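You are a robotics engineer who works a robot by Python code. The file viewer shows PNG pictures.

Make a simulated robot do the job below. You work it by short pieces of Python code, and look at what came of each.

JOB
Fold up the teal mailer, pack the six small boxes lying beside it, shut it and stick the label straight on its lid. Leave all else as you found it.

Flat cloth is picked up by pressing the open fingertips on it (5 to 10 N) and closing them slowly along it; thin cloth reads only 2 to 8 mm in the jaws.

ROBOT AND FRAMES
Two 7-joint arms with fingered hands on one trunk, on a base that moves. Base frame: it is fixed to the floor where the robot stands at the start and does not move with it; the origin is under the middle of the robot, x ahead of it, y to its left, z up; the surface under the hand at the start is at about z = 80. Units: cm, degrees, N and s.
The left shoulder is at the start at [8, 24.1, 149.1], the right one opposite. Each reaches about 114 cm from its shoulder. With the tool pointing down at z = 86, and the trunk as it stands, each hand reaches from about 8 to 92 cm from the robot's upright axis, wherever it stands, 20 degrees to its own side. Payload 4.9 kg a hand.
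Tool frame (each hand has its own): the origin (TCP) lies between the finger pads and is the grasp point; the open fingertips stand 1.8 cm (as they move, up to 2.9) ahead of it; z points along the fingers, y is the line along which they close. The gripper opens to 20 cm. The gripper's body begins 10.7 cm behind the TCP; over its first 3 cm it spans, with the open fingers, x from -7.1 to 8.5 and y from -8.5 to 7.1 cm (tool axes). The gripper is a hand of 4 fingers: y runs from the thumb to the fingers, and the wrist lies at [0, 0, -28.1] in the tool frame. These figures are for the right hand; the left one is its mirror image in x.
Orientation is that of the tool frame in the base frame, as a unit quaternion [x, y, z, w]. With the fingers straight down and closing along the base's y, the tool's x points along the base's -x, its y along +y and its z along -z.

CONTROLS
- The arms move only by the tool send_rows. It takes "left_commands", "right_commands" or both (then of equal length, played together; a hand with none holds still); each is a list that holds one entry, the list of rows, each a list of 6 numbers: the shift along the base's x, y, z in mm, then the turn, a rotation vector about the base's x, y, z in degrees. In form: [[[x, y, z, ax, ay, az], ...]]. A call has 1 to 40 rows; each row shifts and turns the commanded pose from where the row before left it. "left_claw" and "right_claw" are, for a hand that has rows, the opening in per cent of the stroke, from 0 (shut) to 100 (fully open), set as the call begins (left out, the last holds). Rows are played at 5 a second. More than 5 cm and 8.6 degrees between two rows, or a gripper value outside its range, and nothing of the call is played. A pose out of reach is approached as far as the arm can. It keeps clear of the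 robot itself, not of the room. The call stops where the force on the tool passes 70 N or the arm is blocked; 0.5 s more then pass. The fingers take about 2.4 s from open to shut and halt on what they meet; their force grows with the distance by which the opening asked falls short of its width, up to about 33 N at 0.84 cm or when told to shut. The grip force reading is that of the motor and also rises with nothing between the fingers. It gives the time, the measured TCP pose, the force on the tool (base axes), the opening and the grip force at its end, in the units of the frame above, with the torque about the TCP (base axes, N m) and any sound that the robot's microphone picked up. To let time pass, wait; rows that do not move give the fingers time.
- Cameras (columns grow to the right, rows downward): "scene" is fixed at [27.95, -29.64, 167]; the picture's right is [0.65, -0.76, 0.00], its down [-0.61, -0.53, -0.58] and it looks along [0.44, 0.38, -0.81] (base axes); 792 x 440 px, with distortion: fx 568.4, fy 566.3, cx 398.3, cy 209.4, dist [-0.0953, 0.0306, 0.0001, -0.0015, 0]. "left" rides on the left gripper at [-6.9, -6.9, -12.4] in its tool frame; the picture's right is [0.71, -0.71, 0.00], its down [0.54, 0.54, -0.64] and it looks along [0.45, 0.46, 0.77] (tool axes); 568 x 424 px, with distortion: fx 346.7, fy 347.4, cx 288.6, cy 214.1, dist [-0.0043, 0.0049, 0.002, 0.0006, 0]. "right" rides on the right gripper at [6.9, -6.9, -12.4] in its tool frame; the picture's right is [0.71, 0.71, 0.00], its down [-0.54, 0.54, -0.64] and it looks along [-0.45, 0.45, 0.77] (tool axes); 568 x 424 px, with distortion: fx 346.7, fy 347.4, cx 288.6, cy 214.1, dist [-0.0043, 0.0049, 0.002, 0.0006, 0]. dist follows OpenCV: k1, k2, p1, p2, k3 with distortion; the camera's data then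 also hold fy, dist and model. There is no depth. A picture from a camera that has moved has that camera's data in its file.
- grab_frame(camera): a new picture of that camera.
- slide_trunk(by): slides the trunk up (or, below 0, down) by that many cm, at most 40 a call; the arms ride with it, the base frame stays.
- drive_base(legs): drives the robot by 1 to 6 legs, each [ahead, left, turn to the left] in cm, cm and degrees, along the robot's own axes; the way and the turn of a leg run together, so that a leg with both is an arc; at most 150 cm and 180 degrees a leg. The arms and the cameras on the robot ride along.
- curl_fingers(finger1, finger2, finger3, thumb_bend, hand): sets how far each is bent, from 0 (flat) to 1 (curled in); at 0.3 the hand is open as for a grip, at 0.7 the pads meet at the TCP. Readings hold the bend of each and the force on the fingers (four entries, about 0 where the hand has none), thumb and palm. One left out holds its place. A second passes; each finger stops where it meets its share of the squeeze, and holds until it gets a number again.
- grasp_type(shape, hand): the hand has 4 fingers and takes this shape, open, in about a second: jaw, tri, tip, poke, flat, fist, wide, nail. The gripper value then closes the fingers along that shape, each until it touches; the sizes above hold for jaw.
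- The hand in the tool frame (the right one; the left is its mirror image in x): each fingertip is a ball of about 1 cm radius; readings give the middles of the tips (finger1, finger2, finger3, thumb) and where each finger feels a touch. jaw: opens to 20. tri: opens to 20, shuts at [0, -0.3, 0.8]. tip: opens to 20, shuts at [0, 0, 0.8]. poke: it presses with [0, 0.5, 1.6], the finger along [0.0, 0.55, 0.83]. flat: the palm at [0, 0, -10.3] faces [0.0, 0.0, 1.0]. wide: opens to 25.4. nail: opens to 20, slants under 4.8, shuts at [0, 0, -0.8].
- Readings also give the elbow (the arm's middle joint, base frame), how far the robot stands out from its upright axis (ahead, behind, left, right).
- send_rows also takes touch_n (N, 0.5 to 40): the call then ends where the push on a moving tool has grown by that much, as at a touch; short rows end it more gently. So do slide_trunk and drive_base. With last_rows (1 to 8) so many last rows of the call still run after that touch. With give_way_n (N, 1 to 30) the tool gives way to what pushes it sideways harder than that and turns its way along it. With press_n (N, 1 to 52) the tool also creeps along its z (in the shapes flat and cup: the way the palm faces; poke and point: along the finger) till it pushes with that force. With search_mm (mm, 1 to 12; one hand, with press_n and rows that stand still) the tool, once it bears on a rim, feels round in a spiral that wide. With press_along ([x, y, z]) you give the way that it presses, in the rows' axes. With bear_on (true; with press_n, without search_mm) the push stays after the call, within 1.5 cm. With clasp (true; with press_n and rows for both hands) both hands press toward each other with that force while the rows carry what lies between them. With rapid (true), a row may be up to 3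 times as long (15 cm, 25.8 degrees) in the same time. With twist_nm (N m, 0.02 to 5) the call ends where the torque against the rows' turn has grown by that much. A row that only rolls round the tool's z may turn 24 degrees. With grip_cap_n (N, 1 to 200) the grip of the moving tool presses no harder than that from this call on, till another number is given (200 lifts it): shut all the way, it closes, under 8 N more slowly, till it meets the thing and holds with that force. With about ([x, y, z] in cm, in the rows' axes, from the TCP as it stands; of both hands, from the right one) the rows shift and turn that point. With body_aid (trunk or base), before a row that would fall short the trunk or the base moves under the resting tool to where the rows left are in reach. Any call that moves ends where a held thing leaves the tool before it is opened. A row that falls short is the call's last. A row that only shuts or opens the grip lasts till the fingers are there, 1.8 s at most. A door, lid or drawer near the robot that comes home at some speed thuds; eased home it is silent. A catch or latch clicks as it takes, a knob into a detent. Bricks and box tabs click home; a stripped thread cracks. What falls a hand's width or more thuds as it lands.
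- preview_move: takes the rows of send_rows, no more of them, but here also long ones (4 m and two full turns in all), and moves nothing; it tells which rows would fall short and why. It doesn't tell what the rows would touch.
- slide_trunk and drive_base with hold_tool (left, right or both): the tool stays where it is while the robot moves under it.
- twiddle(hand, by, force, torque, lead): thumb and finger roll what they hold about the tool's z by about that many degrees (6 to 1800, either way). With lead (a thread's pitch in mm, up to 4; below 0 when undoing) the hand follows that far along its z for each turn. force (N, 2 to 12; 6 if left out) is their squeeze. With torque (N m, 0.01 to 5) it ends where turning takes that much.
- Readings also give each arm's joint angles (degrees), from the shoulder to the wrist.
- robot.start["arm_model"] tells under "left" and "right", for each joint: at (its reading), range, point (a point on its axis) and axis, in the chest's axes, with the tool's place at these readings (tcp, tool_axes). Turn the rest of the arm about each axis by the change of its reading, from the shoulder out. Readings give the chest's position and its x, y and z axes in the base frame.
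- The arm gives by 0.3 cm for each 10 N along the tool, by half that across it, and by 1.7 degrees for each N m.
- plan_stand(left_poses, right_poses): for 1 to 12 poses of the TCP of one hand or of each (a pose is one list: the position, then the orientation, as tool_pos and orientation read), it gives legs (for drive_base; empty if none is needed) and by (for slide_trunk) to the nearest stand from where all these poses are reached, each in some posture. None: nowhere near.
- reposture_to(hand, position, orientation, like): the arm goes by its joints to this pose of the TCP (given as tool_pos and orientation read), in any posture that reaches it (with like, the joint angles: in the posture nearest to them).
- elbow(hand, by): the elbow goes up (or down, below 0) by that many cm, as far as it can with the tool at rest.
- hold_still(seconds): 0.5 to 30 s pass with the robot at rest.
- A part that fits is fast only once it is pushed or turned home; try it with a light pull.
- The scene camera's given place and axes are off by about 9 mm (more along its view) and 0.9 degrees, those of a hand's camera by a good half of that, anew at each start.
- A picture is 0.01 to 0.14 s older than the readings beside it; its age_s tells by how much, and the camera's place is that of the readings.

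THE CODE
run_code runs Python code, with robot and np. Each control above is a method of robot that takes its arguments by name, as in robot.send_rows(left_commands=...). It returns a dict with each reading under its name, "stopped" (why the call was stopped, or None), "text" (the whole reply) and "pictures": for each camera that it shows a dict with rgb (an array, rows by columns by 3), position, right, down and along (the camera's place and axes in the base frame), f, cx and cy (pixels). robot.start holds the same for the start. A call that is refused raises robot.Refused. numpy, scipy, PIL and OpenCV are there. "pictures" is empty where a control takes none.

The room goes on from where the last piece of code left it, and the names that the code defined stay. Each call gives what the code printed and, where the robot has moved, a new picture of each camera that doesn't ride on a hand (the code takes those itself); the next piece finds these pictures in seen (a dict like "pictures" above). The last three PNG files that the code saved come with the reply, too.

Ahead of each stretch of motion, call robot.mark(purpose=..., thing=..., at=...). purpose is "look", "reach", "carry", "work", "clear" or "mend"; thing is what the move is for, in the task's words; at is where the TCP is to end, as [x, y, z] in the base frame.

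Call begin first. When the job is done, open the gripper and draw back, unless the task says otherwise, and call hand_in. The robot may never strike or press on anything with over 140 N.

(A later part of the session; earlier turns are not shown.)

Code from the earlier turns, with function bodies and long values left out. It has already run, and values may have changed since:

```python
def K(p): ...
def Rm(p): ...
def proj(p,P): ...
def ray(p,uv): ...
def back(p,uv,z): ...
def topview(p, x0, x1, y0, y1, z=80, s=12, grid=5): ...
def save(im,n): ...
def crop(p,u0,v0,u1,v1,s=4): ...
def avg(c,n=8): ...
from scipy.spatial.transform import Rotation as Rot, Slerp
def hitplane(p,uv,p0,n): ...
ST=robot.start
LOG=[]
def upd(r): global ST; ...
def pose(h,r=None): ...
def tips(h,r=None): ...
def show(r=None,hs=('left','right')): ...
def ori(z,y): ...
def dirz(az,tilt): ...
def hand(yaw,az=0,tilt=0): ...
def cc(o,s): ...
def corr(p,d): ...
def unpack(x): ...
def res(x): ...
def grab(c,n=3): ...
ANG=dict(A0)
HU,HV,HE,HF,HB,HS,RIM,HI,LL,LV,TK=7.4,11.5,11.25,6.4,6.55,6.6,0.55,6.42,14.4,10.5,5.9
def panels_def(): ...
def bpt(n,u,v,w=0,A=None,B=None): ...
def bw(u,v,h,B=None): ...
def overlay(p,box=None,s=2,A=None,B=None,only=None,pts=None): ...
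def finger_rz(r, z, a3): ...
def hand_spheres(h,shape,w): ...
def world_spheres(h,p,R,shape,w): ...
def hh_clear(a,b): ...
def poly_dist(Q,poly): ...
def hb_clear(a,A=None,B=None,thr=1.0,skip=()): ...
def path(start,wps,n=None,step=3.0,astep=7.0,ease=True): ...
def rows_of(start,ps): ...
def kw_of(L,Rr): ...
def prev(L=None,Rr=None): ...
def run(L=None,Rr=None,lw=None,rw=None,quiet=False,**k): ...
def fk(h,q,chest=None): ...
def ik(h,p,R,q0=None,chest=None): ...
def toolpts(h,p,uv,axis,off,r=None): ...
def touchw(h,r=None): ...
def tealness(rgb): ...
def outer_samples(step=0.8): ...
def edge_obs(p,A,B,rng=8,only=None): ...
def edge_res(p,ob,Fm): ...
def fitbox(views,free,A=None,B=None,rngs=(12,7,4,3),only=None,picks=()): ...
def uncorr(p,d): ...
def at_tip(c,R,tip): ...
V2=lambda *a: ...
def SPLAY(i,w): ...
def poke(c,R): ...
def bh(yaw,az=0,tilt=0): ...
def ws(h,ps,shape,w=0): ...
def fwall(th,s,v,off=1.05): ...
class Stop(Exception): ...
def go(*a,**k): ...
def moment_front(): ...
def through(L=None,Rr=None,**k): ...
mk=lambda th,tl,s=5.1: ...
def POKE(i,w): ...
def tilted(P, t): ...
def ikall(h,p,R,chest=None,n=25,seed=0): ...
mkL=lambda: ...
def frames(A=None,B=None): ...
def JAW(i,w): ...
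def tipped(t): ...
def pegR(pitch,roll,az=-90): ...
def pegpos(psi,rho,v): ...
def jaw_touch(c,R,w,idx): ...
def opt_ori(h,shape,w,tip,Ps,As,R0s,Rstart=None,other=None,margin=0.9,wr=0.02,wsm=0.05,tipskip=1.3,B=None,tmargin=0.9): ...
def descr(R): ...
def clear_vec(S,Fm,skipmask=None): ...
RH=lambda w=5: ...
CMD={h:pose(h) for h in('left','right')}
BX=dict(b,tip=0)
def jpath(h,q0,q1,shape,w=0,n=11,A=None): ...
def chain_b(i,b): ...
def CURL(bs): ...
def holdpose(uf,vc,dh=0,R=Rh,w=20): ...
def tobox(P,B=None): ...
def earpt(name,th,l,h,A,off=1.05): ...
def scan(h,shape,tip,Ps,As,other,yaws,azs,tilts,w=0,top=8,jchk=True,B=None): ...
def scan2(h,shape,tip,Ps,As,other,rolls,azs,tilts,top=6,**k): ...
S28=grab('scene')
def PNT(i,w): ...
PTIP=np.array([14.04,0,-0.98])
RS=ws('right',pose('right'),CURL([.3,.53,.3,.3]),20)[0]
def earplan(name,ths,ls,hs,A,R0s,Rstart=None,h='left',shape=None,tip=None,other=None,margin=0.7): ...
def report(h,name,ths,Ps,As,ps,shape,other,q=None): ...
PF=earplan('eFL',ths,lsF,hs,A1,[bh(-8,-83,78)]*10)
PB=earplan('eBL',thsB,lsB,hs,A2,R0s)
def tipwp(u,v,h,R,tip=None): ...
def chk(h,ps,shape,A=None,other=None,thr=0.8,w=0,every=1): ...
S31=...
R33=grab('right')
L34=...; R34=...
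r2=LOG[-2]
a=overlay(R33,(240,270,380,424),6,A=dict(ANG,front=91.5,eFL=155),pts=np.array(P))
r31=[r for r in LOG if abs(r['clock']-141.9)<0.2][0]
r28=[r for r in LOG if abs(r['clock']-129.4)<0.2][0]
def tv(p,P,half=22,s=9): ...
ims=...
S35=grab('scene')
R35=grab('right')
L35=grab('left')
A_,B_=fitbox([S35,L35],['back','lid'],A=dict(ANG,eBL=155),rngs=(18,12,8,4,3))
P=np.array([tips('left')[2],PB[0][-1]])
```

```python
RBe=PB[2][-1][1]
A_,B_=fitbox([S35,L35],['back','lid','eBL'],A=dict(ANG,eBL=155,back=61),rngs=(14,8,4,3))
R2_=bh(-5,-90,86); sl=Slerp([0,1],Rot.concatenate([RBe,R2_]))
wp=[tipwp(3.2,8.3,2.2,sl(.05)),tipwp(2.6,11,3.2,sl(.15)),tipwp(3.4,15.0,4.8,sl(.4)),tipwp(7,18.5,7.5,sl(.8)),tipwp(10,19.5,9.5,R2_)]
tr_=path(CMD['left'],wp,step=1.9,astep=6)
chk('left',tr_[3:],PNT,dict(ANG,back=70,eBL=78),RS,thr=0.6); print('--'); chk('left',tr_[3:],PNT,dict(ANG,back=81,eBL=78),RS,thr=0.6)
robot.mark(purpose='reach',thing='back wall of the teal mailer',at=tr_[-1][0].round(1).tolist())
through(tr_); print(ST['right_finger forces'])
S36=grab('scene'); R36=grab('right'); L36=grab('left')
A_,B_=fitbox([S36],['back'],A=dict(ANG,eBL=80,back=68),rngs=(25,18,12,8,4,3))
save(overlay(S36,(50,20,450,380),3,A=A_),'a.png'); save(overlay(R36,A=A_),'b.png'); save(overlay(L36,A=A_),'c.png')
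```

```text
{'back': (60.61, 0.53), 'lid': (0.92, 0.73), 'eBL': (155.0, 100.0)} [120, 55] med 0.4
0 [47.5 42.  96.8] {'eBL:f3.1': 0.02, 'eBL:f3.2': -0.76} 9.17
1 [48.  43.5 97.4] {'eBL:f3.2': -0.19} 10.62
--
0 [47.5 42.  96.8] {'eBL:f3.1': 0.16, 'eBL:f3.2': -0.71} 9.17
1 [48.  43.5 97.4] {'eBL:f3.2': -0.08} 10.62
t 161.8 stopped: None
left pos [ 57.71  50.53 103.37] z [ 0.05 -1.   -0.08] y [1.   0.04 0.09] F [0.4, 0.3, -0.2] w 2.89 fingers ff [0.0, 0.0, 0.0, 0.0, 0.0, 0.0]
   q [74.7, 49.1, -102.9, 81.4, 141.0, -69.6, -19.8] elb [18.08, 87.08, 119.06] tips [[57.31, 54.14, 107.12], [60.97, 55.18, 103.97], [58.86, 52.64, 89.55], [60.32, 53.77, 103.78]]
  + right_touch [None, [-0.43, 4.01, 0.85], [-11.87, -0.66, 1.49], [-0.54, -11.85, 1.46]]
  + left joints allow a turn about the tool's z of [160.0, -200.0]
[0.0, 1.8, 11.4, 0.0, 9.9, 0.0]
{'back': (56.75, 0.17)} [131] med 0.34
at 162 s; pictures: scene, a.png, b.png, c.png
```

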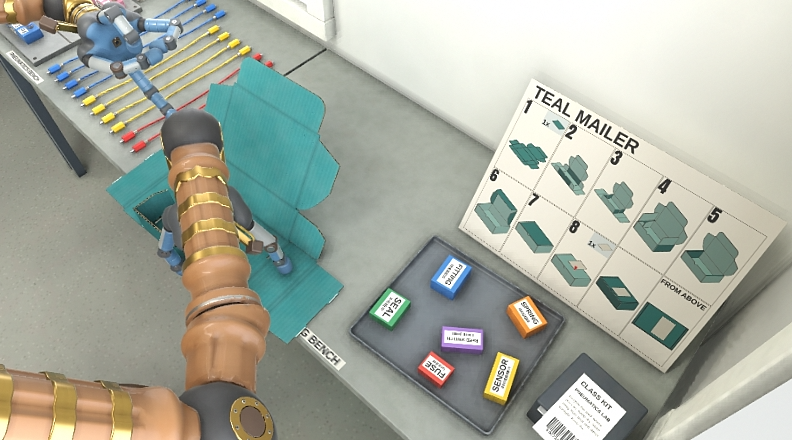

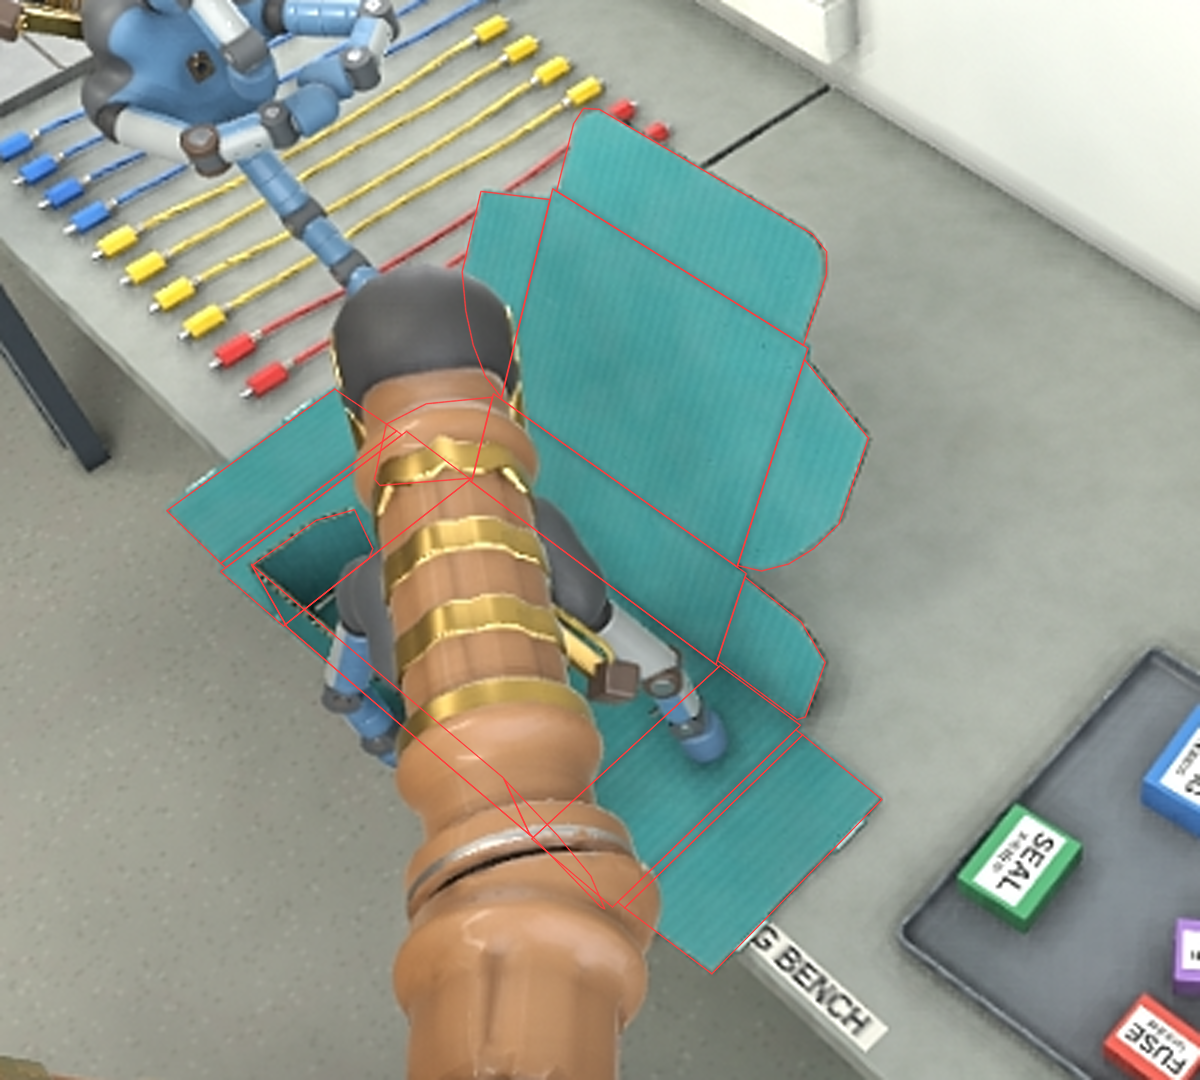

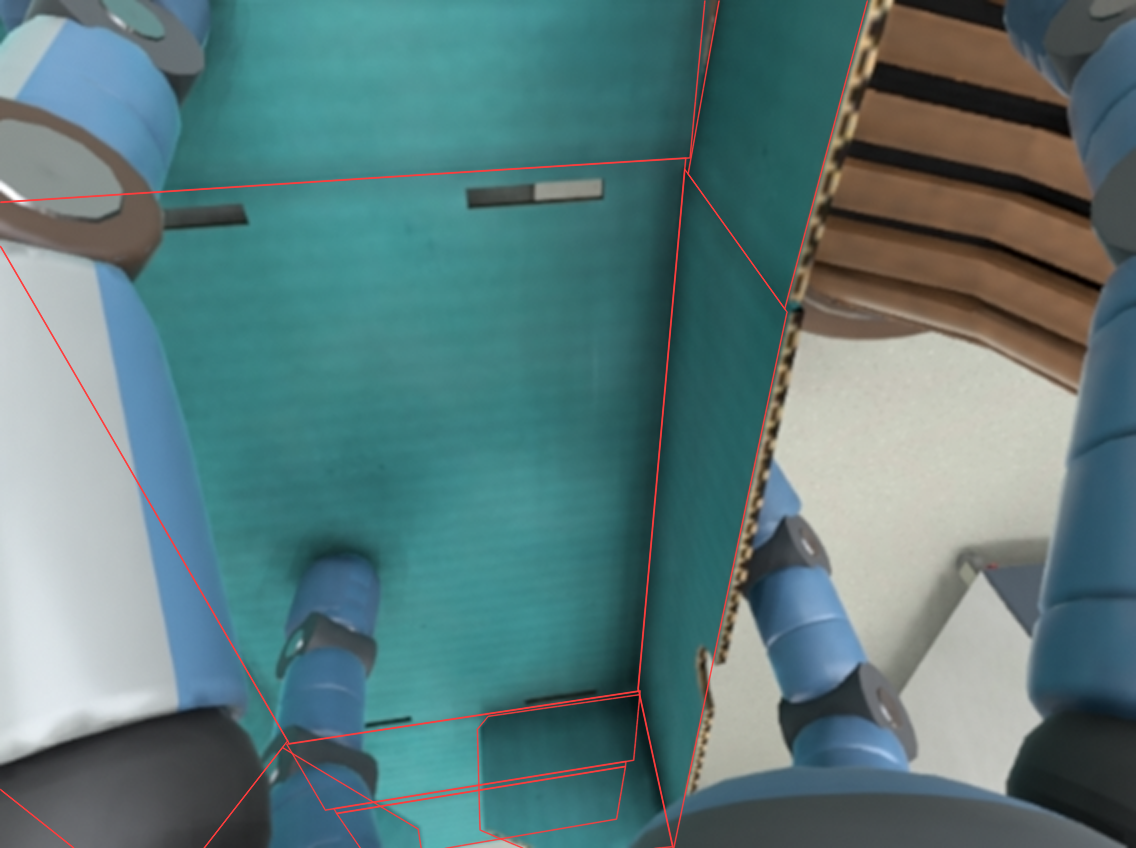

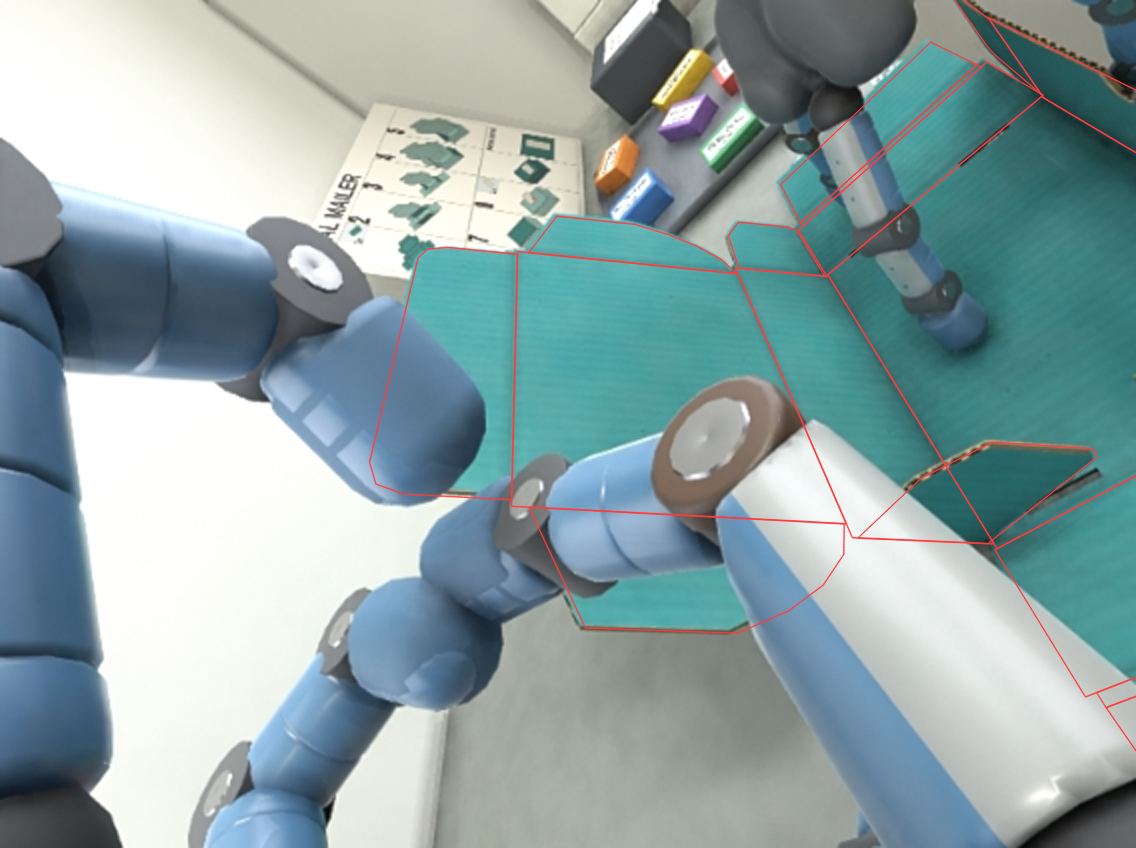

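```python
ANG.update(back=56.8,eBL=80,lid=0.7)
def flappt(th,s,v,off): return bpt('dustL',HU+s,v,-off,A=dict(ANG,back=th,dustL=0))
R3_=bh(-5,-90,88)
wp=[at_tip(flappt(57,13.5,19.3,0.3),R3_,PTIP),at_tip(flappt(57,14,18,2.3),R3_,PTIP),at_tip(flappt(57,14,15,2.2),R3_,PTIP)]
trP=path(CMD['left'],wp,step=2.0)
chk('left',trP,PNT,ANG,RS,thr=0.6); print('--')
angs=[57,63,70,77,83,88,91.5,94]
arcP=[at_tip(flappt(t,14,14.7,1.1),R3_,PTIP) for t in angs]
chk('left',arcP,PNT,[dict(ANG,back=min(t,92)) for t in angs],RS,thr=0.6)
r=prev(trP+arcP)
if 'every row is in reach' in r['text']:
    robot.mark(purpose='mend',thing='back wall of the teal mailer',at=arcP[-1][0].round(1).tolist())
    go(trP+arcP,quiet=True); print(ST['clock'],ST['left_finger forces'],ST['left_fingertips'][2],ST['right_finger forces'])
    S37=grab('scene'); L37=grab('left')
    A_,B_=fitbox([S37,L37],['back','lid','dustL'],A=dict(ANG,back=90),rngs=(25,18,12,8,4,3))
    save(overlay(S37,(50,20,450,380),3,A=A_),'a.png'); save(overlay(L37,A=A_),'c.png')
```

```text
7 [ 64.7  46.6 104.7] {'dustL:f3.1': 0.49, 'dustL:f3.2': 0.59} 18.83
--
0 [ 63.8  46.3 105.3] {'dustL:f3.1': -0.44, 'dustL:f3.2': -0.34} 18.24
1 [ 62.6  46.2 106.1] {'dustL:f3.1': -0.37, 'dustL:f3.2': -0.27} 17.84
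2 [ 61.1  46.1 106.9] {'dustL:f3.1': -0.27, 'dustL:f3.2': -0.17} 17.37
3 [ 59.5  46.1 107.5] {'dustL:f3.1': -0.14, 'dustL:f3.2': -0.08} 16.84
4 [ 58.   46.  107.9] {'dustL:f3.1': -0.01, 'dustL:f3.2': 0.0} 16.37
5 [ 56.8  45.9 108.1] {'dustL:f3.1': 0.1, 'dustL:f3.2': 0.07} 15.96
6 [ 56.   45.9 108.1] {'dustL:f3.1': 0.18, 'dustL:f3.2': 0.12} 15.68
7 [ 55.4  45.9 108.1] {'dustL:f3.1': -0.2, 'dustL:f3.2': -0.37} 15.5
every row is in reach
left fingertips at the last pose, as now bent (base frame): [[54.9, 49.8, 111.6], [58.6, 50.6, 108.6], [56.5, 47.6, 94.2], [57.9, 49.2, 108.4]]
165.2 [0.0, 0.1, 0.9, 0.1, 0.0, 0.1] [13.99, 0.05, -1.0] [0.0, 1.8, 11.3, 0.0, 9.7, 0.0]
{'back': (92.61, 0.47), 'lid': (1.09, 0.63), 'dustL': (0.25, 1.82)} [120, 53] med 0.36
at 165 s; pictures: scene, a.png, c.png
```

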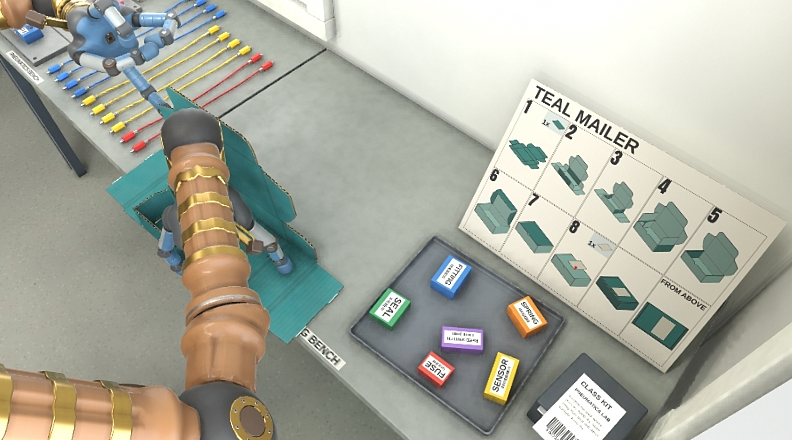

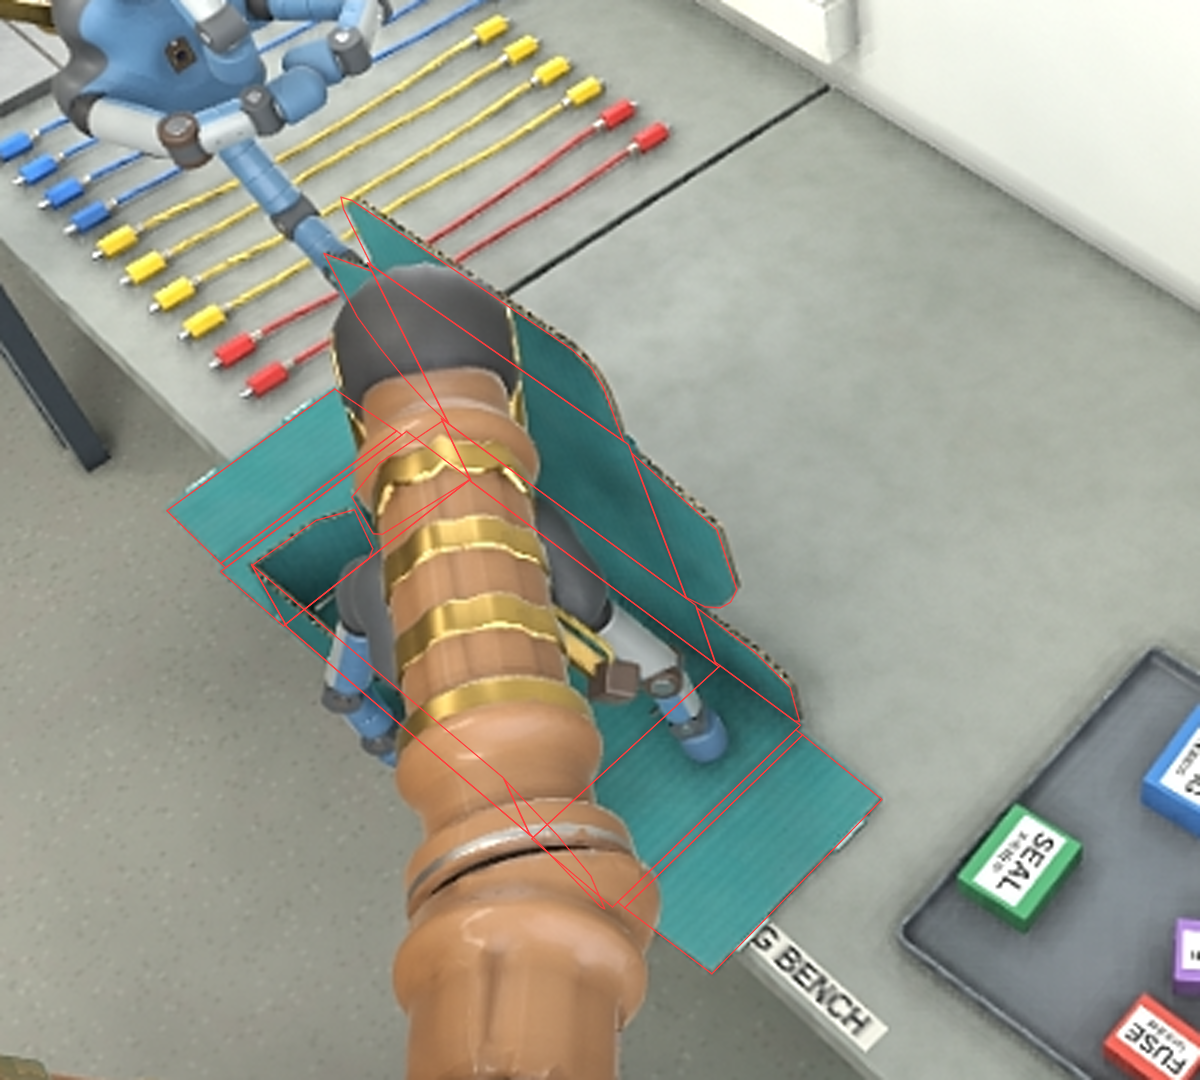

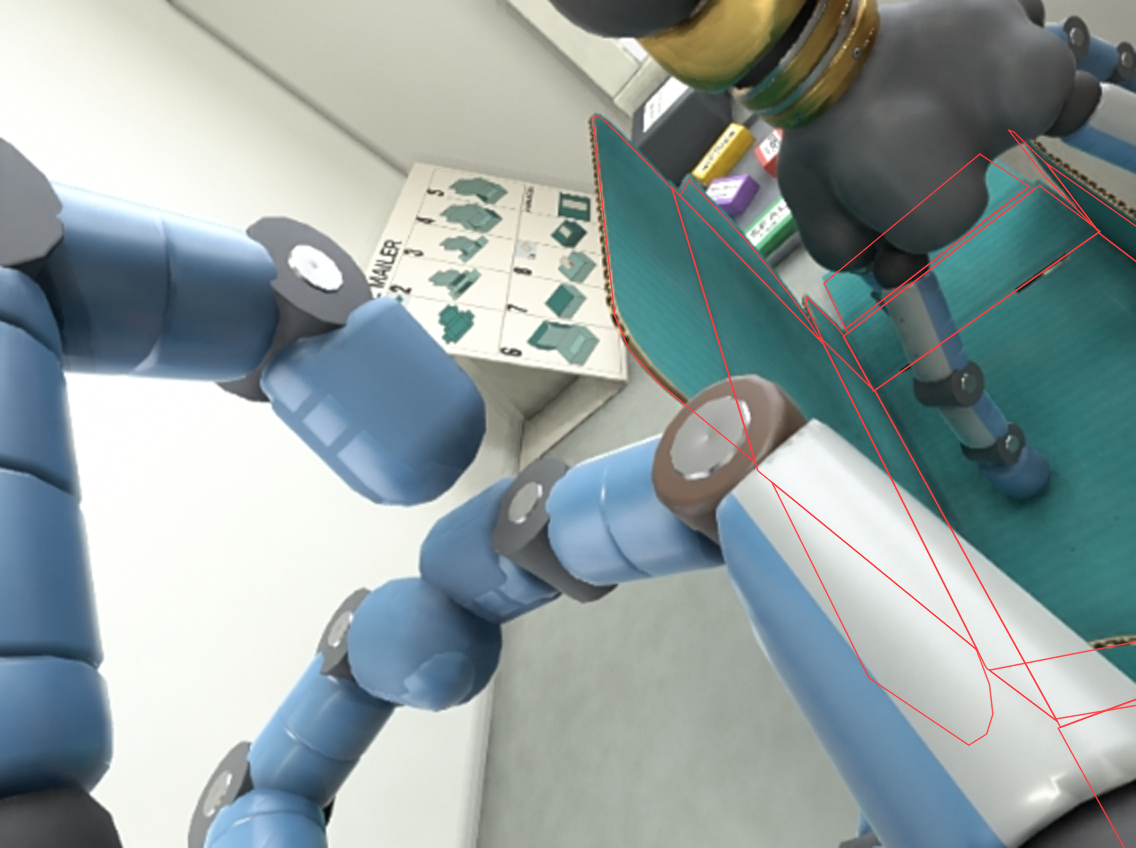

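```python
for i in range(2):
    r=upd(robot.hold_still(seconds=15)); print(r['clock'],r['left_finger forces'],r['right_finger forces'],r.get('left_mean force'),r.get('right_mean force'),r['left_fingertips'][2],r['right_fingertips'][1])
S38=grab('scene'); R38=grab('right'); L38=grab('left')
A_,B_=fitbox([S38,L38,R38],['x','y','yaw','front','back','lid','dustL'],A=dict(ANG,back=92.5),rngs=(8,4,3))
```

```text
180.2 [0.1, 0.0, 1.3, 0.0, 0.0, 0.0] [0.0, 1.9, 11.2, 0.0, 9.9, 0.0] [0.63, 0.04, 0.0] [-5.53, -1.57, 21.18] [14.02, -0.35, -0.89] [0.09, 4.69, 1.02]
195.4 [0.0, 0.0, 0.2, 0.0, 0.1, 0.0] [0.1, 1.8, 10.8, 0.0, 9.7, 0.0] [0.7, -0.08, 0.15] [-5.02, -1.49, 21.01] [14.08, 0.5, -1.13] [0.09, 4.69, 1.02]
{'x': (49.85, 0.03), 'y': (32.37, 0.03), 'yaw': (2.88, 0.07), 'front': (90.36, 0.3), 'back': (91.55, 0.59), 'lid': (2.21, 0.75), 'dustL': (0.45, 1.36)} [122, 57, 15] med 0.39
at 196 s; pictures: scene
```

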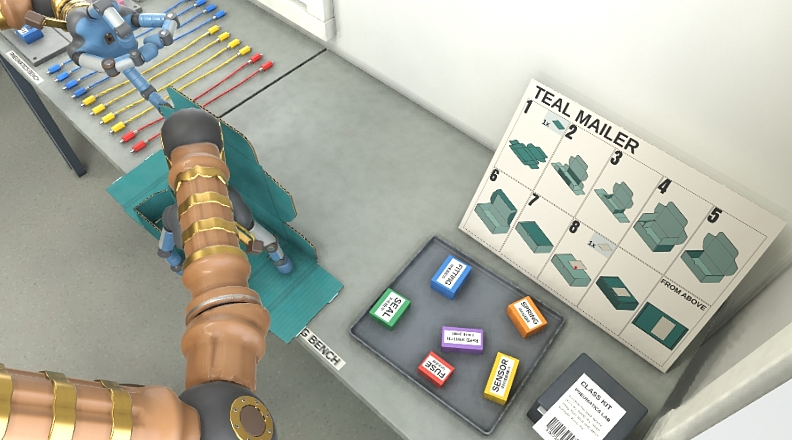

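```python
wp=[at_tip(flappt(t,14,v,1.1),R3_,PTIP) for t,v in((91,14.7),(87,14.7),(83,14.9),(79,15.3),(75,16.3),(73,18),(74,20))]
robot.mark(purpose='clear',thing='back wall of the teal mailer',at=wp[-1][0].round(1).tolist())
through(wp)
S39=grab('scene'); L39=grab('left')
A_,B_=fitbox([S39,L39],['back'],A=dict(ANG,back=76),rngs=(30,25,18,12,8,4,3))
save(overlay(S39,(50,20,450,380),3,A=A_),'a.png'); save(overlay(L39,A=A_),'c.png')
```

```text
t 197.4 stopped: None
left pos [ 60.06  51.67 107.38] z [ 0.05 -1.   -0.03] y [1.   0.04 0.08] F [0.5, -0.7, -0.3] w 2.93 fingers ff [0.1, 0.0, 0.0, 0.1, 0.0, 0.1]
   q [73.3, 46.0, -93.7, 80.7, 137.1, -74.4, -13.9] elb [18.72, 85.35, 117.92] tips [[59.65, 55.43, 110.97], [63.43, 56.33, 107.91], [61.21, 53.16, 93.47], [62.66, 54.93, 107.65]]
  + right_touch [None, [-0.55, 4.08, 0.78], [-12.01, -0.62, 1.52], [-0.55, -11.78, 1.49]]
  + left joints allow a turn about the tool's z of [170.0, -200.0]
{'back': (81.46, 0.05)} [137, 88] med 0.41
at 197 s; pictures: scene, a.png, c.png
```

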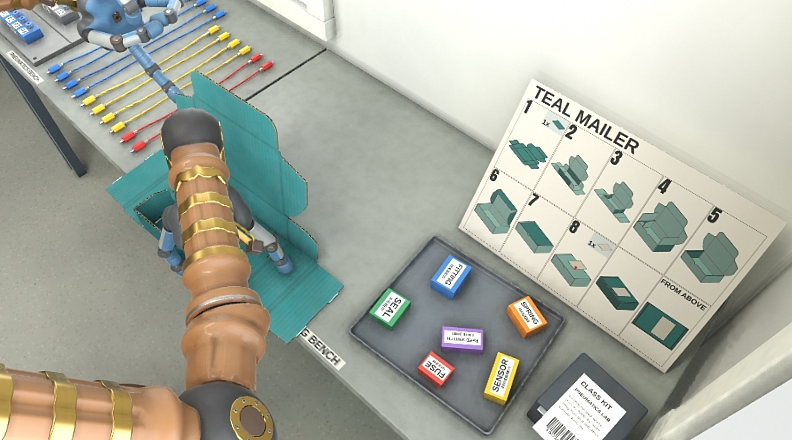

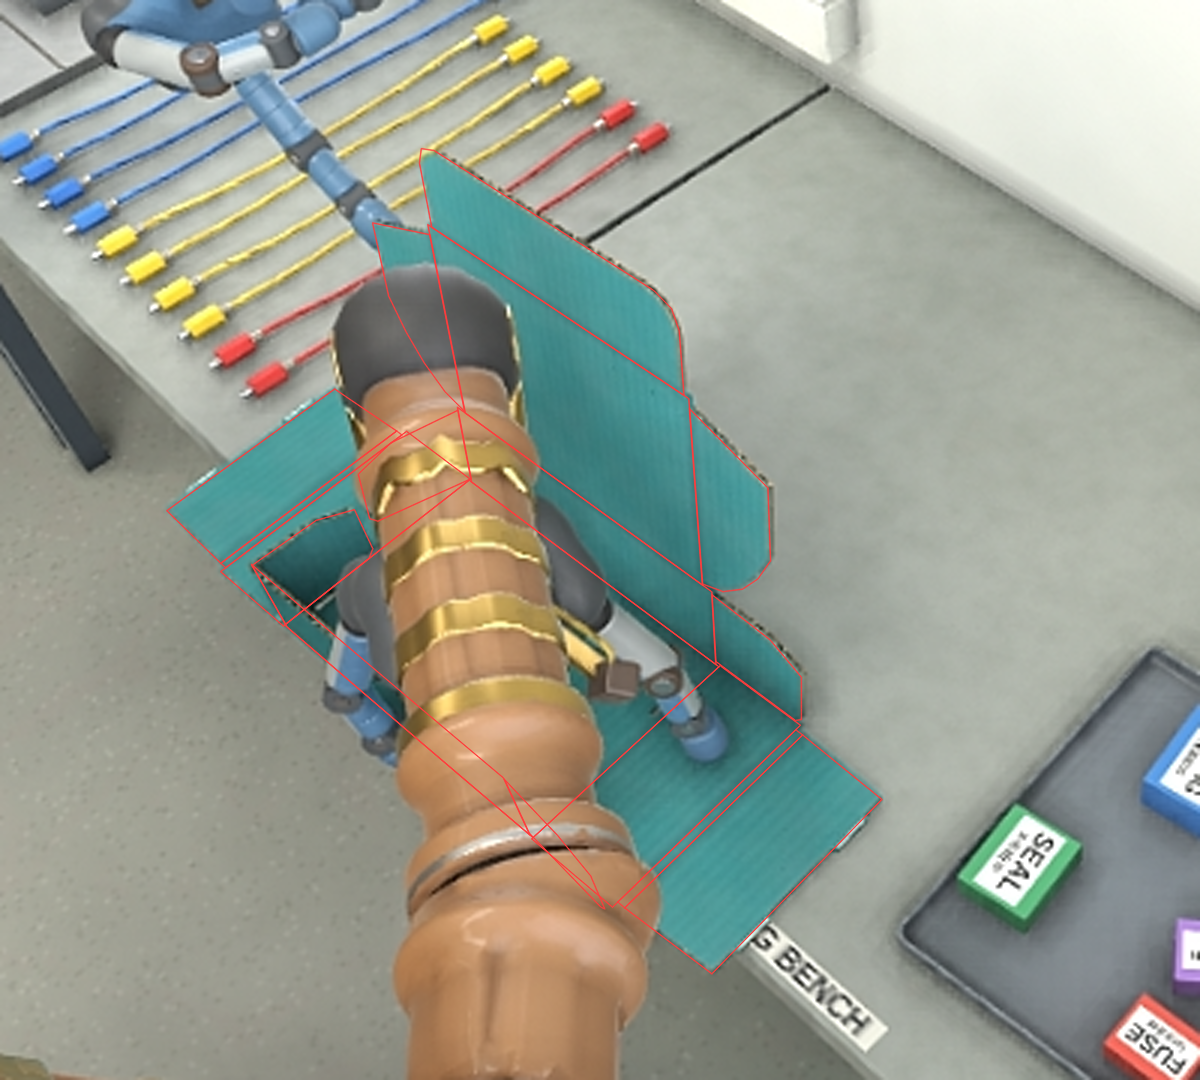

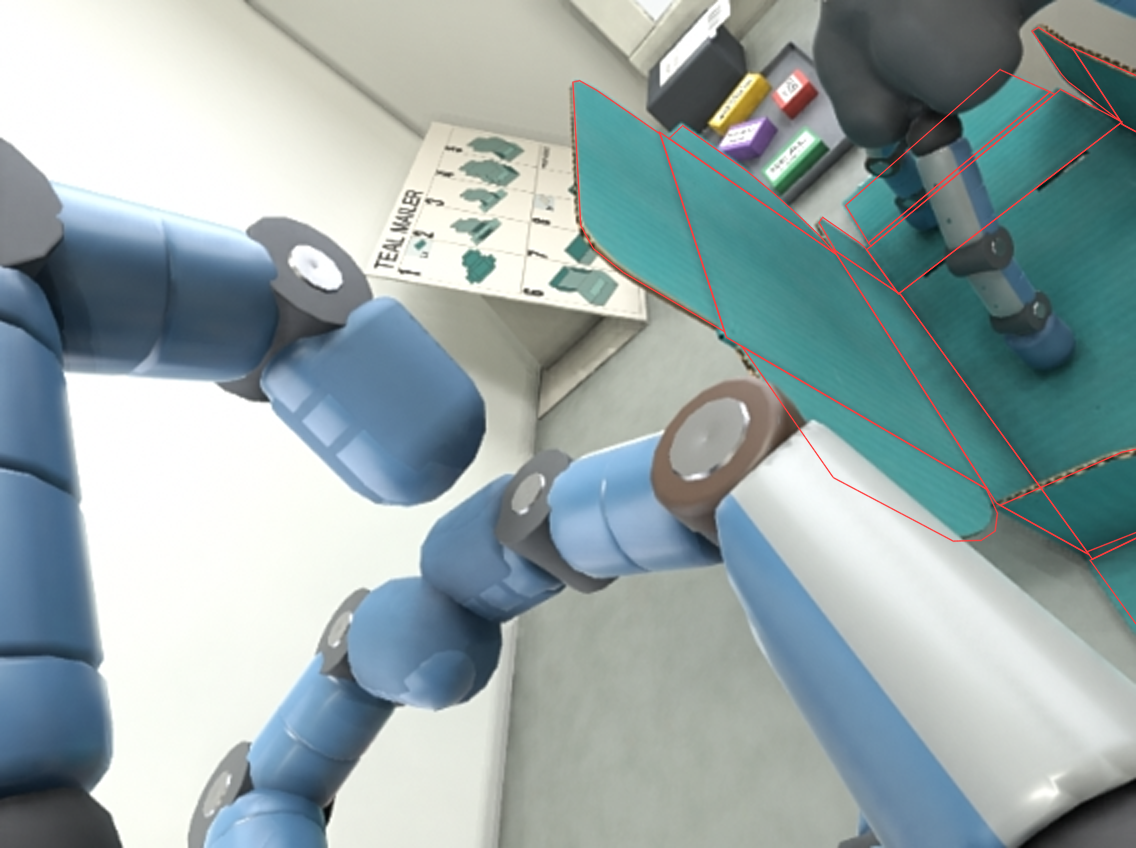

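```python
ANG.update(back=81.4,front=90.5); BX.update(x=49.84,y=32.35,yaw=2.87)
RS=ws('right',pose('right'),CURL([.3,.54,.3,.3]),20)[0]
def jt(idx,w): r=w/2+1; return np.array([[-r,0,.8],[0,r,.8],[r,0,.8],[0,-r,.8]])[list(idx)].mean(0)   # left hand
def theta_of(v,h): 
    rho=np.hypot(abs(v)-HV,h-0.1); return max(0,min(92,np.degrees(np.arctan2(h-0.1,abs(v)-HV)+np.arcsin(min(1,1.05/rho)))))
def phi_of(v,h):
    dv,dh=HV-abs(v),h-6.7; f=np.degrees(np.arctan2(dv,dh)+np.arcsin(min(1,1.05/np.hypot(dv,dh))))
    if f<=90: return max(f,0),0
    dv-=RIM; return 90,min(90,np.degrees(np.arctan2(dv,dh)+np.arcsin(min(1,1.05/np.hypot(dv,dh))))%360-90)
def lifter(u,v,h,az,tilt,roll,w=9): return at_tip(bw(u,v,h),bh(az+roll,az,tilt),jt([3],w))
K_=[(-4.9,28.5,4,-75,62,0),(-4.9,28.0,-0.6,-75,60,0),(-4.9,26.3,-2.0,-75,60,0),(-4.8,23.6,-2.0,-75,60,0)]
K2=[(-4.8,23.6,-0.5,-75,63,0),(-4.7,23.3,2.0,-75,70,0),(-4.7,22.5,4.5,-75,78,4),(-4.7,21,6.8,-75,85,14),(-4.7,18.5,8.0,-77,89,28),(-4.7,15.5,8.2,-81,90,40),(-4.7,13.3,8.1,-86,90,45),(-4.7,12.55,7.7,-88,90,45),(-4.7,12.55,6.5,-90,90,45),(-4.7,12.55,5.3,-90,89,45)]
for k in K_+K2:
    s=lifter(*k); th=theta_of(k[1],k[2]) if k in K2 else 0; A=dict(ANG,sL=th,eBL=max(80,min(89,th)))
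    q,e=ik('left',*s); S=ws('left',s,JAW,9)
    print(k,round(th),s[0].round(1),q.round(0),round(e,1),hb_clear(S,A,thr=0.7),hh_clear(S,(RS,['']*len(RS)))[:2])
def roller(T,vo,ho,w,u=-0.8): return at_tip(bw(u,vo,ho),bh(-45,-90,T),jt([2,3],w))
K3=[(82,12.75,5.1,9),(72,12.9,4.8,9),(60,12.9,4.4,9),(48,12.9,4.0,9),(38,12.85,3.7,9),(29,12.8,3.5,9),(20,12.7,3.3,6.5),(11,12.6,3.1,4),(4,12.55,3.0,1.8)]
for k in K3:
    s=roller(*k); I=tobox(s[0]+s[1].apply(jt([0,1],k[3]))); r1,r2=phi_of(I[1],I[2]); A=dict(ANG,sL=90,eBL=89,back=88,r1L=r1,r2L=r2)
    q,e=ik('left',*s); S=ws('left',s,JAW,k[3])
    print(k,I.round(1),round(r1),round(r2),q.round(0),round(e,1),hb_clear(S,A,thr=0.7),hh_clear(S,(RS,['']*len(RS)))[:2])
```

```text
(-4.9, 28.5, 4, -75, 62, 0) 0 [44.1 58.8 89.3] [ 107.   50. -124.   99.  111.  -55.  -94.] 0.0 {} (np.float64(22.53), 'f2.2')
(-4.9, 28.0, -0.6, -75, 60, 0) 0 [44.2 58.1 84.6] [ 107.   46. -124.   94.  106.  -55.  -96.] 0.0 {} (np.float64(21.29), 'f2.2')
(-4.9, 26.3, -2.0, -75, 60, 0) 0 [44.3 56.4 83.2] [ 106.   44. -125.   93.  106.  -54.  -96.] 0.0 {} (np.float64(19.41), 'f2.2')
(-4.8, 23.6, -2.0, -75, 60, 0) 0 [44.5 53.7 83.2] [ 105.   44. -127.   94.  105.  -50.  -94.] 0.0 {} (np.float64(16.88), 'f2.2')
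(-4.8, 23.6, -0.5, -75, 63, 0) 2 [44.4 54.  84.8] [ 107.   43. -126.   95.  107.  -53.  -96.] 0.0 {'r2L:f4.1': 0.07, 'r2L:f4.2': -0.14} (np.float64(17.81), 'f2.2')
(-4.7, 23.3, 2.0, -75, 70, 0) 14 [44.3 54.3 87.5] [ 107.   45. -126.   93.  118.  -55. -103.] 0.0 {'r2L:f4.1': 0.62, 'r2L:f4.2': -0.08} (np.float64(18.91), 'f2.2')
(-4.7, 22.5, 4.5, -75, 78, 4) 27 [44.5 54.4 90.1] [ 107.   44. -126.   91.  128.  -59. -106.] 0.0 {'r2L:f4.2': -0.08} (np.float64(19.25), 'f1.2')
(-4.7, 21, 6.8, -75, 85, 14) 40 [45.3 53.8 92.2] [ 107.   41. -124.   88.  133.  -64. -100.] 0.0 {'r2L:f4.2': -0.08} (np.float64(19.15), 'f1.2')
(-4.7, 18.5, 8.0, -77, 89, 28) 54 [46.5 52.  92.9] [ 107.   35. -119.   85.  129.  -70.  -84.] 0.0 {'r2L:f3.2': -0.09, 'r2L:f4.2': -0.08} (np.float64(17.18), 'f1.2')
(-4.7, 15.5, 8.2, -81, 90, 40) 70 [47.7 49.1 92.5] [ 101.   31. -115.   81.  126.  -74.  -71.] 0.0 {'r2L:f4.2': -0.08} (np.float64(14.47), 'f1.2')
(-4.7, 13.3, 8.1, -86, 90, 45) 85 [48.2 46.7 92. ] [  94.   30. -110.   78.  126.  -76.  -66.] 0.0 {'r1L:f4.2': 0.31, 'r2L:f3.2': 0.46, 'r2L:f4.2': -0.08} (np.float64(11.6), 'f3.2')
(-4.7, 12.55, 7.7, -88, 90, 45) 90 [48.3 45.8 91.6] [  90.   30. -108.   76.  125.  -78.  -67.] 0.0 {'sL:f3.2': 0.53, 'sL:f4.2': 0.32, 'r1L:f3.2': 0.27, 'r1L:f4.2': 0.01, 'r2L:f3.2': 0.19, 'r2L:f4.2': -0.08} (np.float64(10.5), 'f3.2')
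(-4.7, 12.55, 6.5, -90, 90, 45) 90 [48.4 45.6 90.4] [  86.   29. -105.   72.  125.  -80.  -68.] 0.0 {'eFL:f4.2': 0.16, 'eBL:f3.2': 0.08, 'sL:f3.2': -0.08, 'sL:f4.2': -0.08, 'r1L:f3.2': -0.06, 'r1L:f4.2': -0.06, 'r2L:f1.2': 0.08, 'r2L:f2.2': 0.08, 'r2L:f3.2': 0.16, 'r2L:f4.2': 0.16} (np.float64(9.9), 'f3.2')
(-4.7, 12.55, 5.3, -90, 89, 45) 90 [48.4 45.6 89.3] [  85.   29. -105.   71.  125.  -80.  -69.] 0.0 {'eFL:f4.2': 0.12, 'eBL:f3.2': 0.08, 'sL:f3.2': -0.08, 'sL:f4.2': -0.08, 'r1L:f3.2': 0.62, 'r1L:f4.2': 0.62, 'r2L:f1.2': -0.22, 'r2L:f2.2': -0.22} (np.float64(9.67), 'f3.2')
(82, 12.75, 5.1, 9) [-0.8 11.7 12.8] 8 0 [  87.   33. -109.   78.  121.  -73.  -64.] 0.0 {'eFL:f4.2': 0.32, 'eBL:f3.2': 0.29, 'sL:f3.2': 0.12, 'sL:f4.2': 0.12, 'r2L:f1.2': -0.08, 'r2L:f2.2': -0.08} (np.float64(9.84), 'f3.2')
(72, 12.9, 4.8, 9) [-0.8 10.5 12.2] 21 0 [  87.   38. -114.   86.  115.  -64.  -56.] 0.0 {'eFL:f4.2': 0.47, 'eBL:f3.2': 0.44, 'sL:f3.2': 0.27, 'sL:f4.2': 0.27, 'r2L:f1.2': -0.08, 'r2L:f2.2': -0.08} (np.float64(9.95), 'f3.2')
(60, 12.9, 4.4, 9) [-0.8  9.  11.1] 41 0 [  83.   45. -117.   95.  105.  -54.  -43.] 0.0 {'eFL:f4.2': 0.47, 'eBL:f3.2': 0.44, 'sL:f3.2': 0.27, 'sL:f4.2': 0.27, 'r2L:f1.2': -0.08, 'r2L:f2.2': -0.08} (np.float64(8.2), 'f2.2')
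(48, 12.9, 4.0, 9) [-0.8  7.7  9.8] 63 0 [  78.   49. -119.  101.   89.  -50.  -24.] 0.0 {'eFL:f4.2': 0.47, 'eBL:f3.2': 0.44, 'sL:f3.2': 0.27, 'sL:f4.2': 0.27, 'r2L:f1.2': -0.08, 'r2L:f2.2': -0.08} (np.float64(6.53), 'f2.2')
(38, 12.85, 3.7, 9) [-0.8  6.7  8.5] 81 0 [  75.   49. -117.  105.   73.  -55.   -9.] 0.0 {'eFL:f4.2': 0.42, 'eBL:f3.2': 0.39, 'sL:f3.2': 0.22, 'sL:f4.2': 0.22, 'r2L:f1.2': -0.08, 'r2L:f2.2': -0.08} (np.float64(5.17), 'f2.2')
(29, 12.8, 3.5, 9) [-0.8  6.   7.3] 90 6 [  70.   48. -115.  107.   62.  -62.    1.] 0.0 {'eFL:f4.2': 0.37, 'eBL:f3.2': 0.34, 'sL:f3.2': 0.17, 'sL:f4.2': 0.17, 'r2L:f1.2': -0.08, 'r2L:f2.2': -0.08} (np.float64(4.01), 'f2.2')
(20, 12.7, 3.3, 6.5) [-0.8  7.1  5.4] 90 34 [  65.   49. -115.  108.   55.  -68.   10.] 0.0 {'eFL:f4.2': 0.26, 'eBL:f3.2': 0.23, 'sL:f3.2': 0.07, 'sL:f4.2': 0.07, 'r2L:f1.2': -0.08, 'r2L:f2.2': -0.08} (np.float64(4.36), 'f2.2')
(11, 12.6, 3.1, 4) [-0.8  8.4  3.9] 90 64 [  58.   50. -114.  107.   50.  -74.   17.] 0.0 {'eFL:f4.2': 0.14, 'eBL:f3.2': 0.11, 'sL:f3.2': -0.03, 'sL:f4.2': -0.03, 'r2L:f1.2': -0.08, 'r2L:f2.2': -0.08} (np.float64(4.74), 'f2.1')
(4, 12.55, 3.0, 1.8) [-0.8  9.9  3.2] 90 90 [  53.   52. -115.  107.   48.  -78.   23.] 0.0 {'eFL:f1.2': 0.34, 'eFL:f2.2': 0.62, 'eFL:f3.2': 0.35, 'eFL:f4.2': 0.08, 'eBL:f2.2': 0.37, 'eBL:f3.2': 0.05, 'sL:f1.2': 0.5, 'sL:f2.2': 0.5, 'sL:f3.2': -0.08, 'sL:f4.2': -0.08, 'r2L:f1.2': -0.08, 'r2L:f2.2': -0.08, 'r2L:f3.2': 0.5, 'r2L:f4.2': 0.5} (np.float64(5.28), 'body')
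at 197 s; pictures: none, as the robot has not moved
```

```python
K2=[(-4.8,23.6,-0.5,-72,63,0),(-4.7,23.3,2.0,-70,70,2),(-4.7,22.5,4.5,-69,78,10),(-4.7,21,6.8,-69,85,22),(-4.7,18.5,8.0,-72,89,35),(-4.7,15.5,8.2,-78,90,43),(-4.7,13.3,8.1,-85,90,45),(-4.7,12.6,7.7,-88,90,45)]
def tippath(start,keys,tip,step=1.8,astep=6.5,n=None,ease=True):
    """path whose waypoints are interpolated at a point of the hand"""
    W=[(p+R.apply(tip),R) for p,R in [start]+keys]
    return [at_tip(p,R,tip) for p,R in path(W[0],W[1:],n=n,step=step,astep=astep,ease=ease)]
up=tippath(lifter(*K_[-1]),[lifter(*k) for k in K2],jt([3],9))
for s in up:
    T=tobox(s[0]+s[1].apply([jt([i],9) for i in range(4)])); th=theta_of(T[3,1],T[3,2]); a=np.radians(th)
    rad=(T[:,1]-HV)*np.cos(a)+(T[:,2]-.1)*np.sin(a); off=(T[:,1]-HV)*np.sin(a)-(T[:,2]-.1)*np.cos(a)
    print(round(th),'rad',rad.round(1),'off',off.round(1),hb_clear(ws('left',s,JAW,9),dict(ANG,sL=th,eBL=89),thr=0.5,skip=('f4.2',)))
above=lifter(-4.9,29.5,8,-75,66,0)
mid=(CMD['left'][0]+[-3,5,-2],Slerp([0,1],Rot.concatenate([CMD['left'][1],above[1]]))(0.25))
trA=path(CMD['left'],[mid,above],step=2.8,astep=8)
chk('left',trA,PNT,ANG,RS,thr=1.5)
dn=tippath(above,[lifter(*k) for k in K_],jt([3],9))
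print(len(trA),len(dn),len(up))
r=prev(trA+dn[::2]+up[:40-len(trA)-len(dn[::2])])
```

```text
0 rad [ 8.   7.1 11.2 12.1] off [-3.6 -8.4 -3.6  1.3] {'r2L:f4.1': 0.11}
6 rad [ 8.7  8.8 12.2 12. ] off [-4.4 -9.4 -3.9  1.1] {'r2L:f4.1': 0.21}
14 rad [ 9.6 10.9 13.3 11.9] off [-5.  -9.8 -3.7  1. ] {}
20 rad [10.7 13.  14.2 11.9] off [-5.5 -9.7 -3.2  1. ] {}
26 rad [11.9 15.  14.9 11.8] off [-5.8 -9.2 -2.4  1. ] {}
31 rad [13.1 16.6 15.3 11.8] off [-5.8 -8.3 -1.4  1. ] {}
37 rad [14.2 17.9 15.4 11.7] off [-5.7 -7.2 -0.5  1. ] {}
42 rad [15.1 18.8 15.1 11.5] off [-5.4 -5.9  0.5  1. ] {}
47 rad [15.9 19.1 14.4 11.2] off [-4.8 -4.6  1.3  1. ] {'r2L:f3.2': 0.39}
53 rad [16.3 19.  13.3 10.7] off [-4.1 -3.1  2.   1.1] {}
60 rad [16.4 18.2 11.8  9.9] off [-3.2 -1.8  2.4  1.1] {}
68 rad [16.3 17.3 10.1  9.1] off [-1.9 -0.5  2.5  1.1] {}
78 rad [16.1 16.4  8.8  8.5] off [-0.6  0.5  2.1  1.1] {}
86 rad [15.8 15.8  8.1  8. ] off [0.5 1.1 1.6 1.1] {'r2L:f3.2': 0.49}
90 rad [15.4 15.4  7.6  7.6] off [1.  1.3 1.3 1.1] {'r1L:f3.2': 0.27, 'r2L:f3.2': 0.19}
13 10 15
every row is in reach
left fingertips at the last pose, as now bent (base frame): [[45.6, 49.7, 94.0], [50.5, 50.7, 94.2], [58.1, 47.9, 81.7], [50.0, 49.2, 93.5]]
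at 197 s; pictures: scene
```

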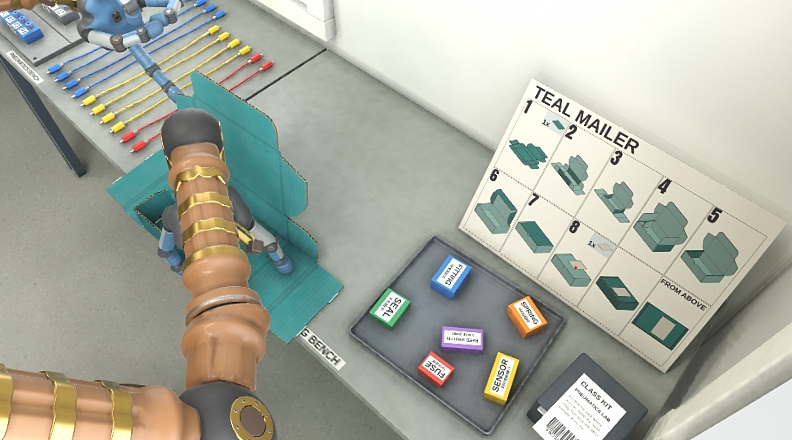

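```python
K2[2]=(-4.7,22.8,4.5,-69,78,9); K2[3]=(-4.7,21.5,7.1,-68,85,21); K2[4]=(-4.7,18.7,8.3,-72,89,35)
up=tippath(lifter(*K_[-1]),[lifter(*k) for k in K2],jt([3],9))
robot.mark(purpose='reach',thing='left side wall of the teal mailer',at=dn[-1][0].round(1).tolist())
through(trA)
r=upd(robot.grasp_type(shape='jaw',hand='left')); print(r['clock'],r['left_fingertips'],r['left_shape'])
go(dn,lw=9); print(tobox(tips('left')).round(2))
S40=grab('scene'); L40=grab('left')
save(overlay(S40,(20,20,420,380),3),'a.png'); save(overlay(L40),'c.png')
```

```text
t 200.3 stopped: None
left pos [43.97 60.34 93.32] z [ 0.28 -0.87 -0.41] y [ 0.12 -0.39  0.91] F [0.3, 0.1, -0.2] w 2.91 fingers ff [0.0, 0.0, 0.0, 0.0, 0.0, 0.1]
   q [106.7, 54.8, -124.1, 101.3, 119.9, -53.9, -97.5] elb [-1.7, 90.47, 121.74] tips [[39.58, 62.64, 94.96], [43.13, 62.9, 98.31], [57.03, 65.46, 93.75], [43.5, 62.02, 97.12]]
  + right_touch [None, [-0.48, 4.03, 0.78], [-11.93, -0.59, 1.43], [-0.52, -11.75, 1.51]]
  + left joints allow a turn about the tool's z of [70.0, -300.0]
201.2 [[-10.54, -0.03, 0.87], [0.03, 10.43, 0.83], [11.09, -0.02, 0.78], [-0.04, -10.54, 0.95]] jaw
left err [-0.06  0.13 -0.07] [0.22 0.03 0.08]
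t 203.9 stopped: None
left pos [44.44 53.85 83.14] z [ 0.27 -0.82 -0.5 ] y [ 0.15 -0.48  0.86] F [0.5, 0.2, -0.6] w 8.48 jaw ff [0.0, 0.1, 0.0, 0.0, 0.1, 0.1]
   q [98.5, 50.9, -131.2, 95.4, 114.6, -41.5, -97.5] elb [3.92, 88.9, 118.84] tips [[39.86, 51.62, 82.7], [45.32, 50.95, 87.08], [49.34, 54.81, 82.74], [43.91, 55.71, 78.13]]
  + right_touch [None, [-0.5, 3.9, 0.8], [-11.97, -0.6, 1.42], [-0.39, -11.8, 1.45]]
  + left joints allow a turn about the tool's z of [80.0, -300.0]
[[-9.   19.75  2.65]
 [-3.58 18.8   7.03]
 [ 0.63 22.46  2.69]
 [-4.75 23.63 -1.92]]
at 204 s; pictures: scene, a.png, c.png
```

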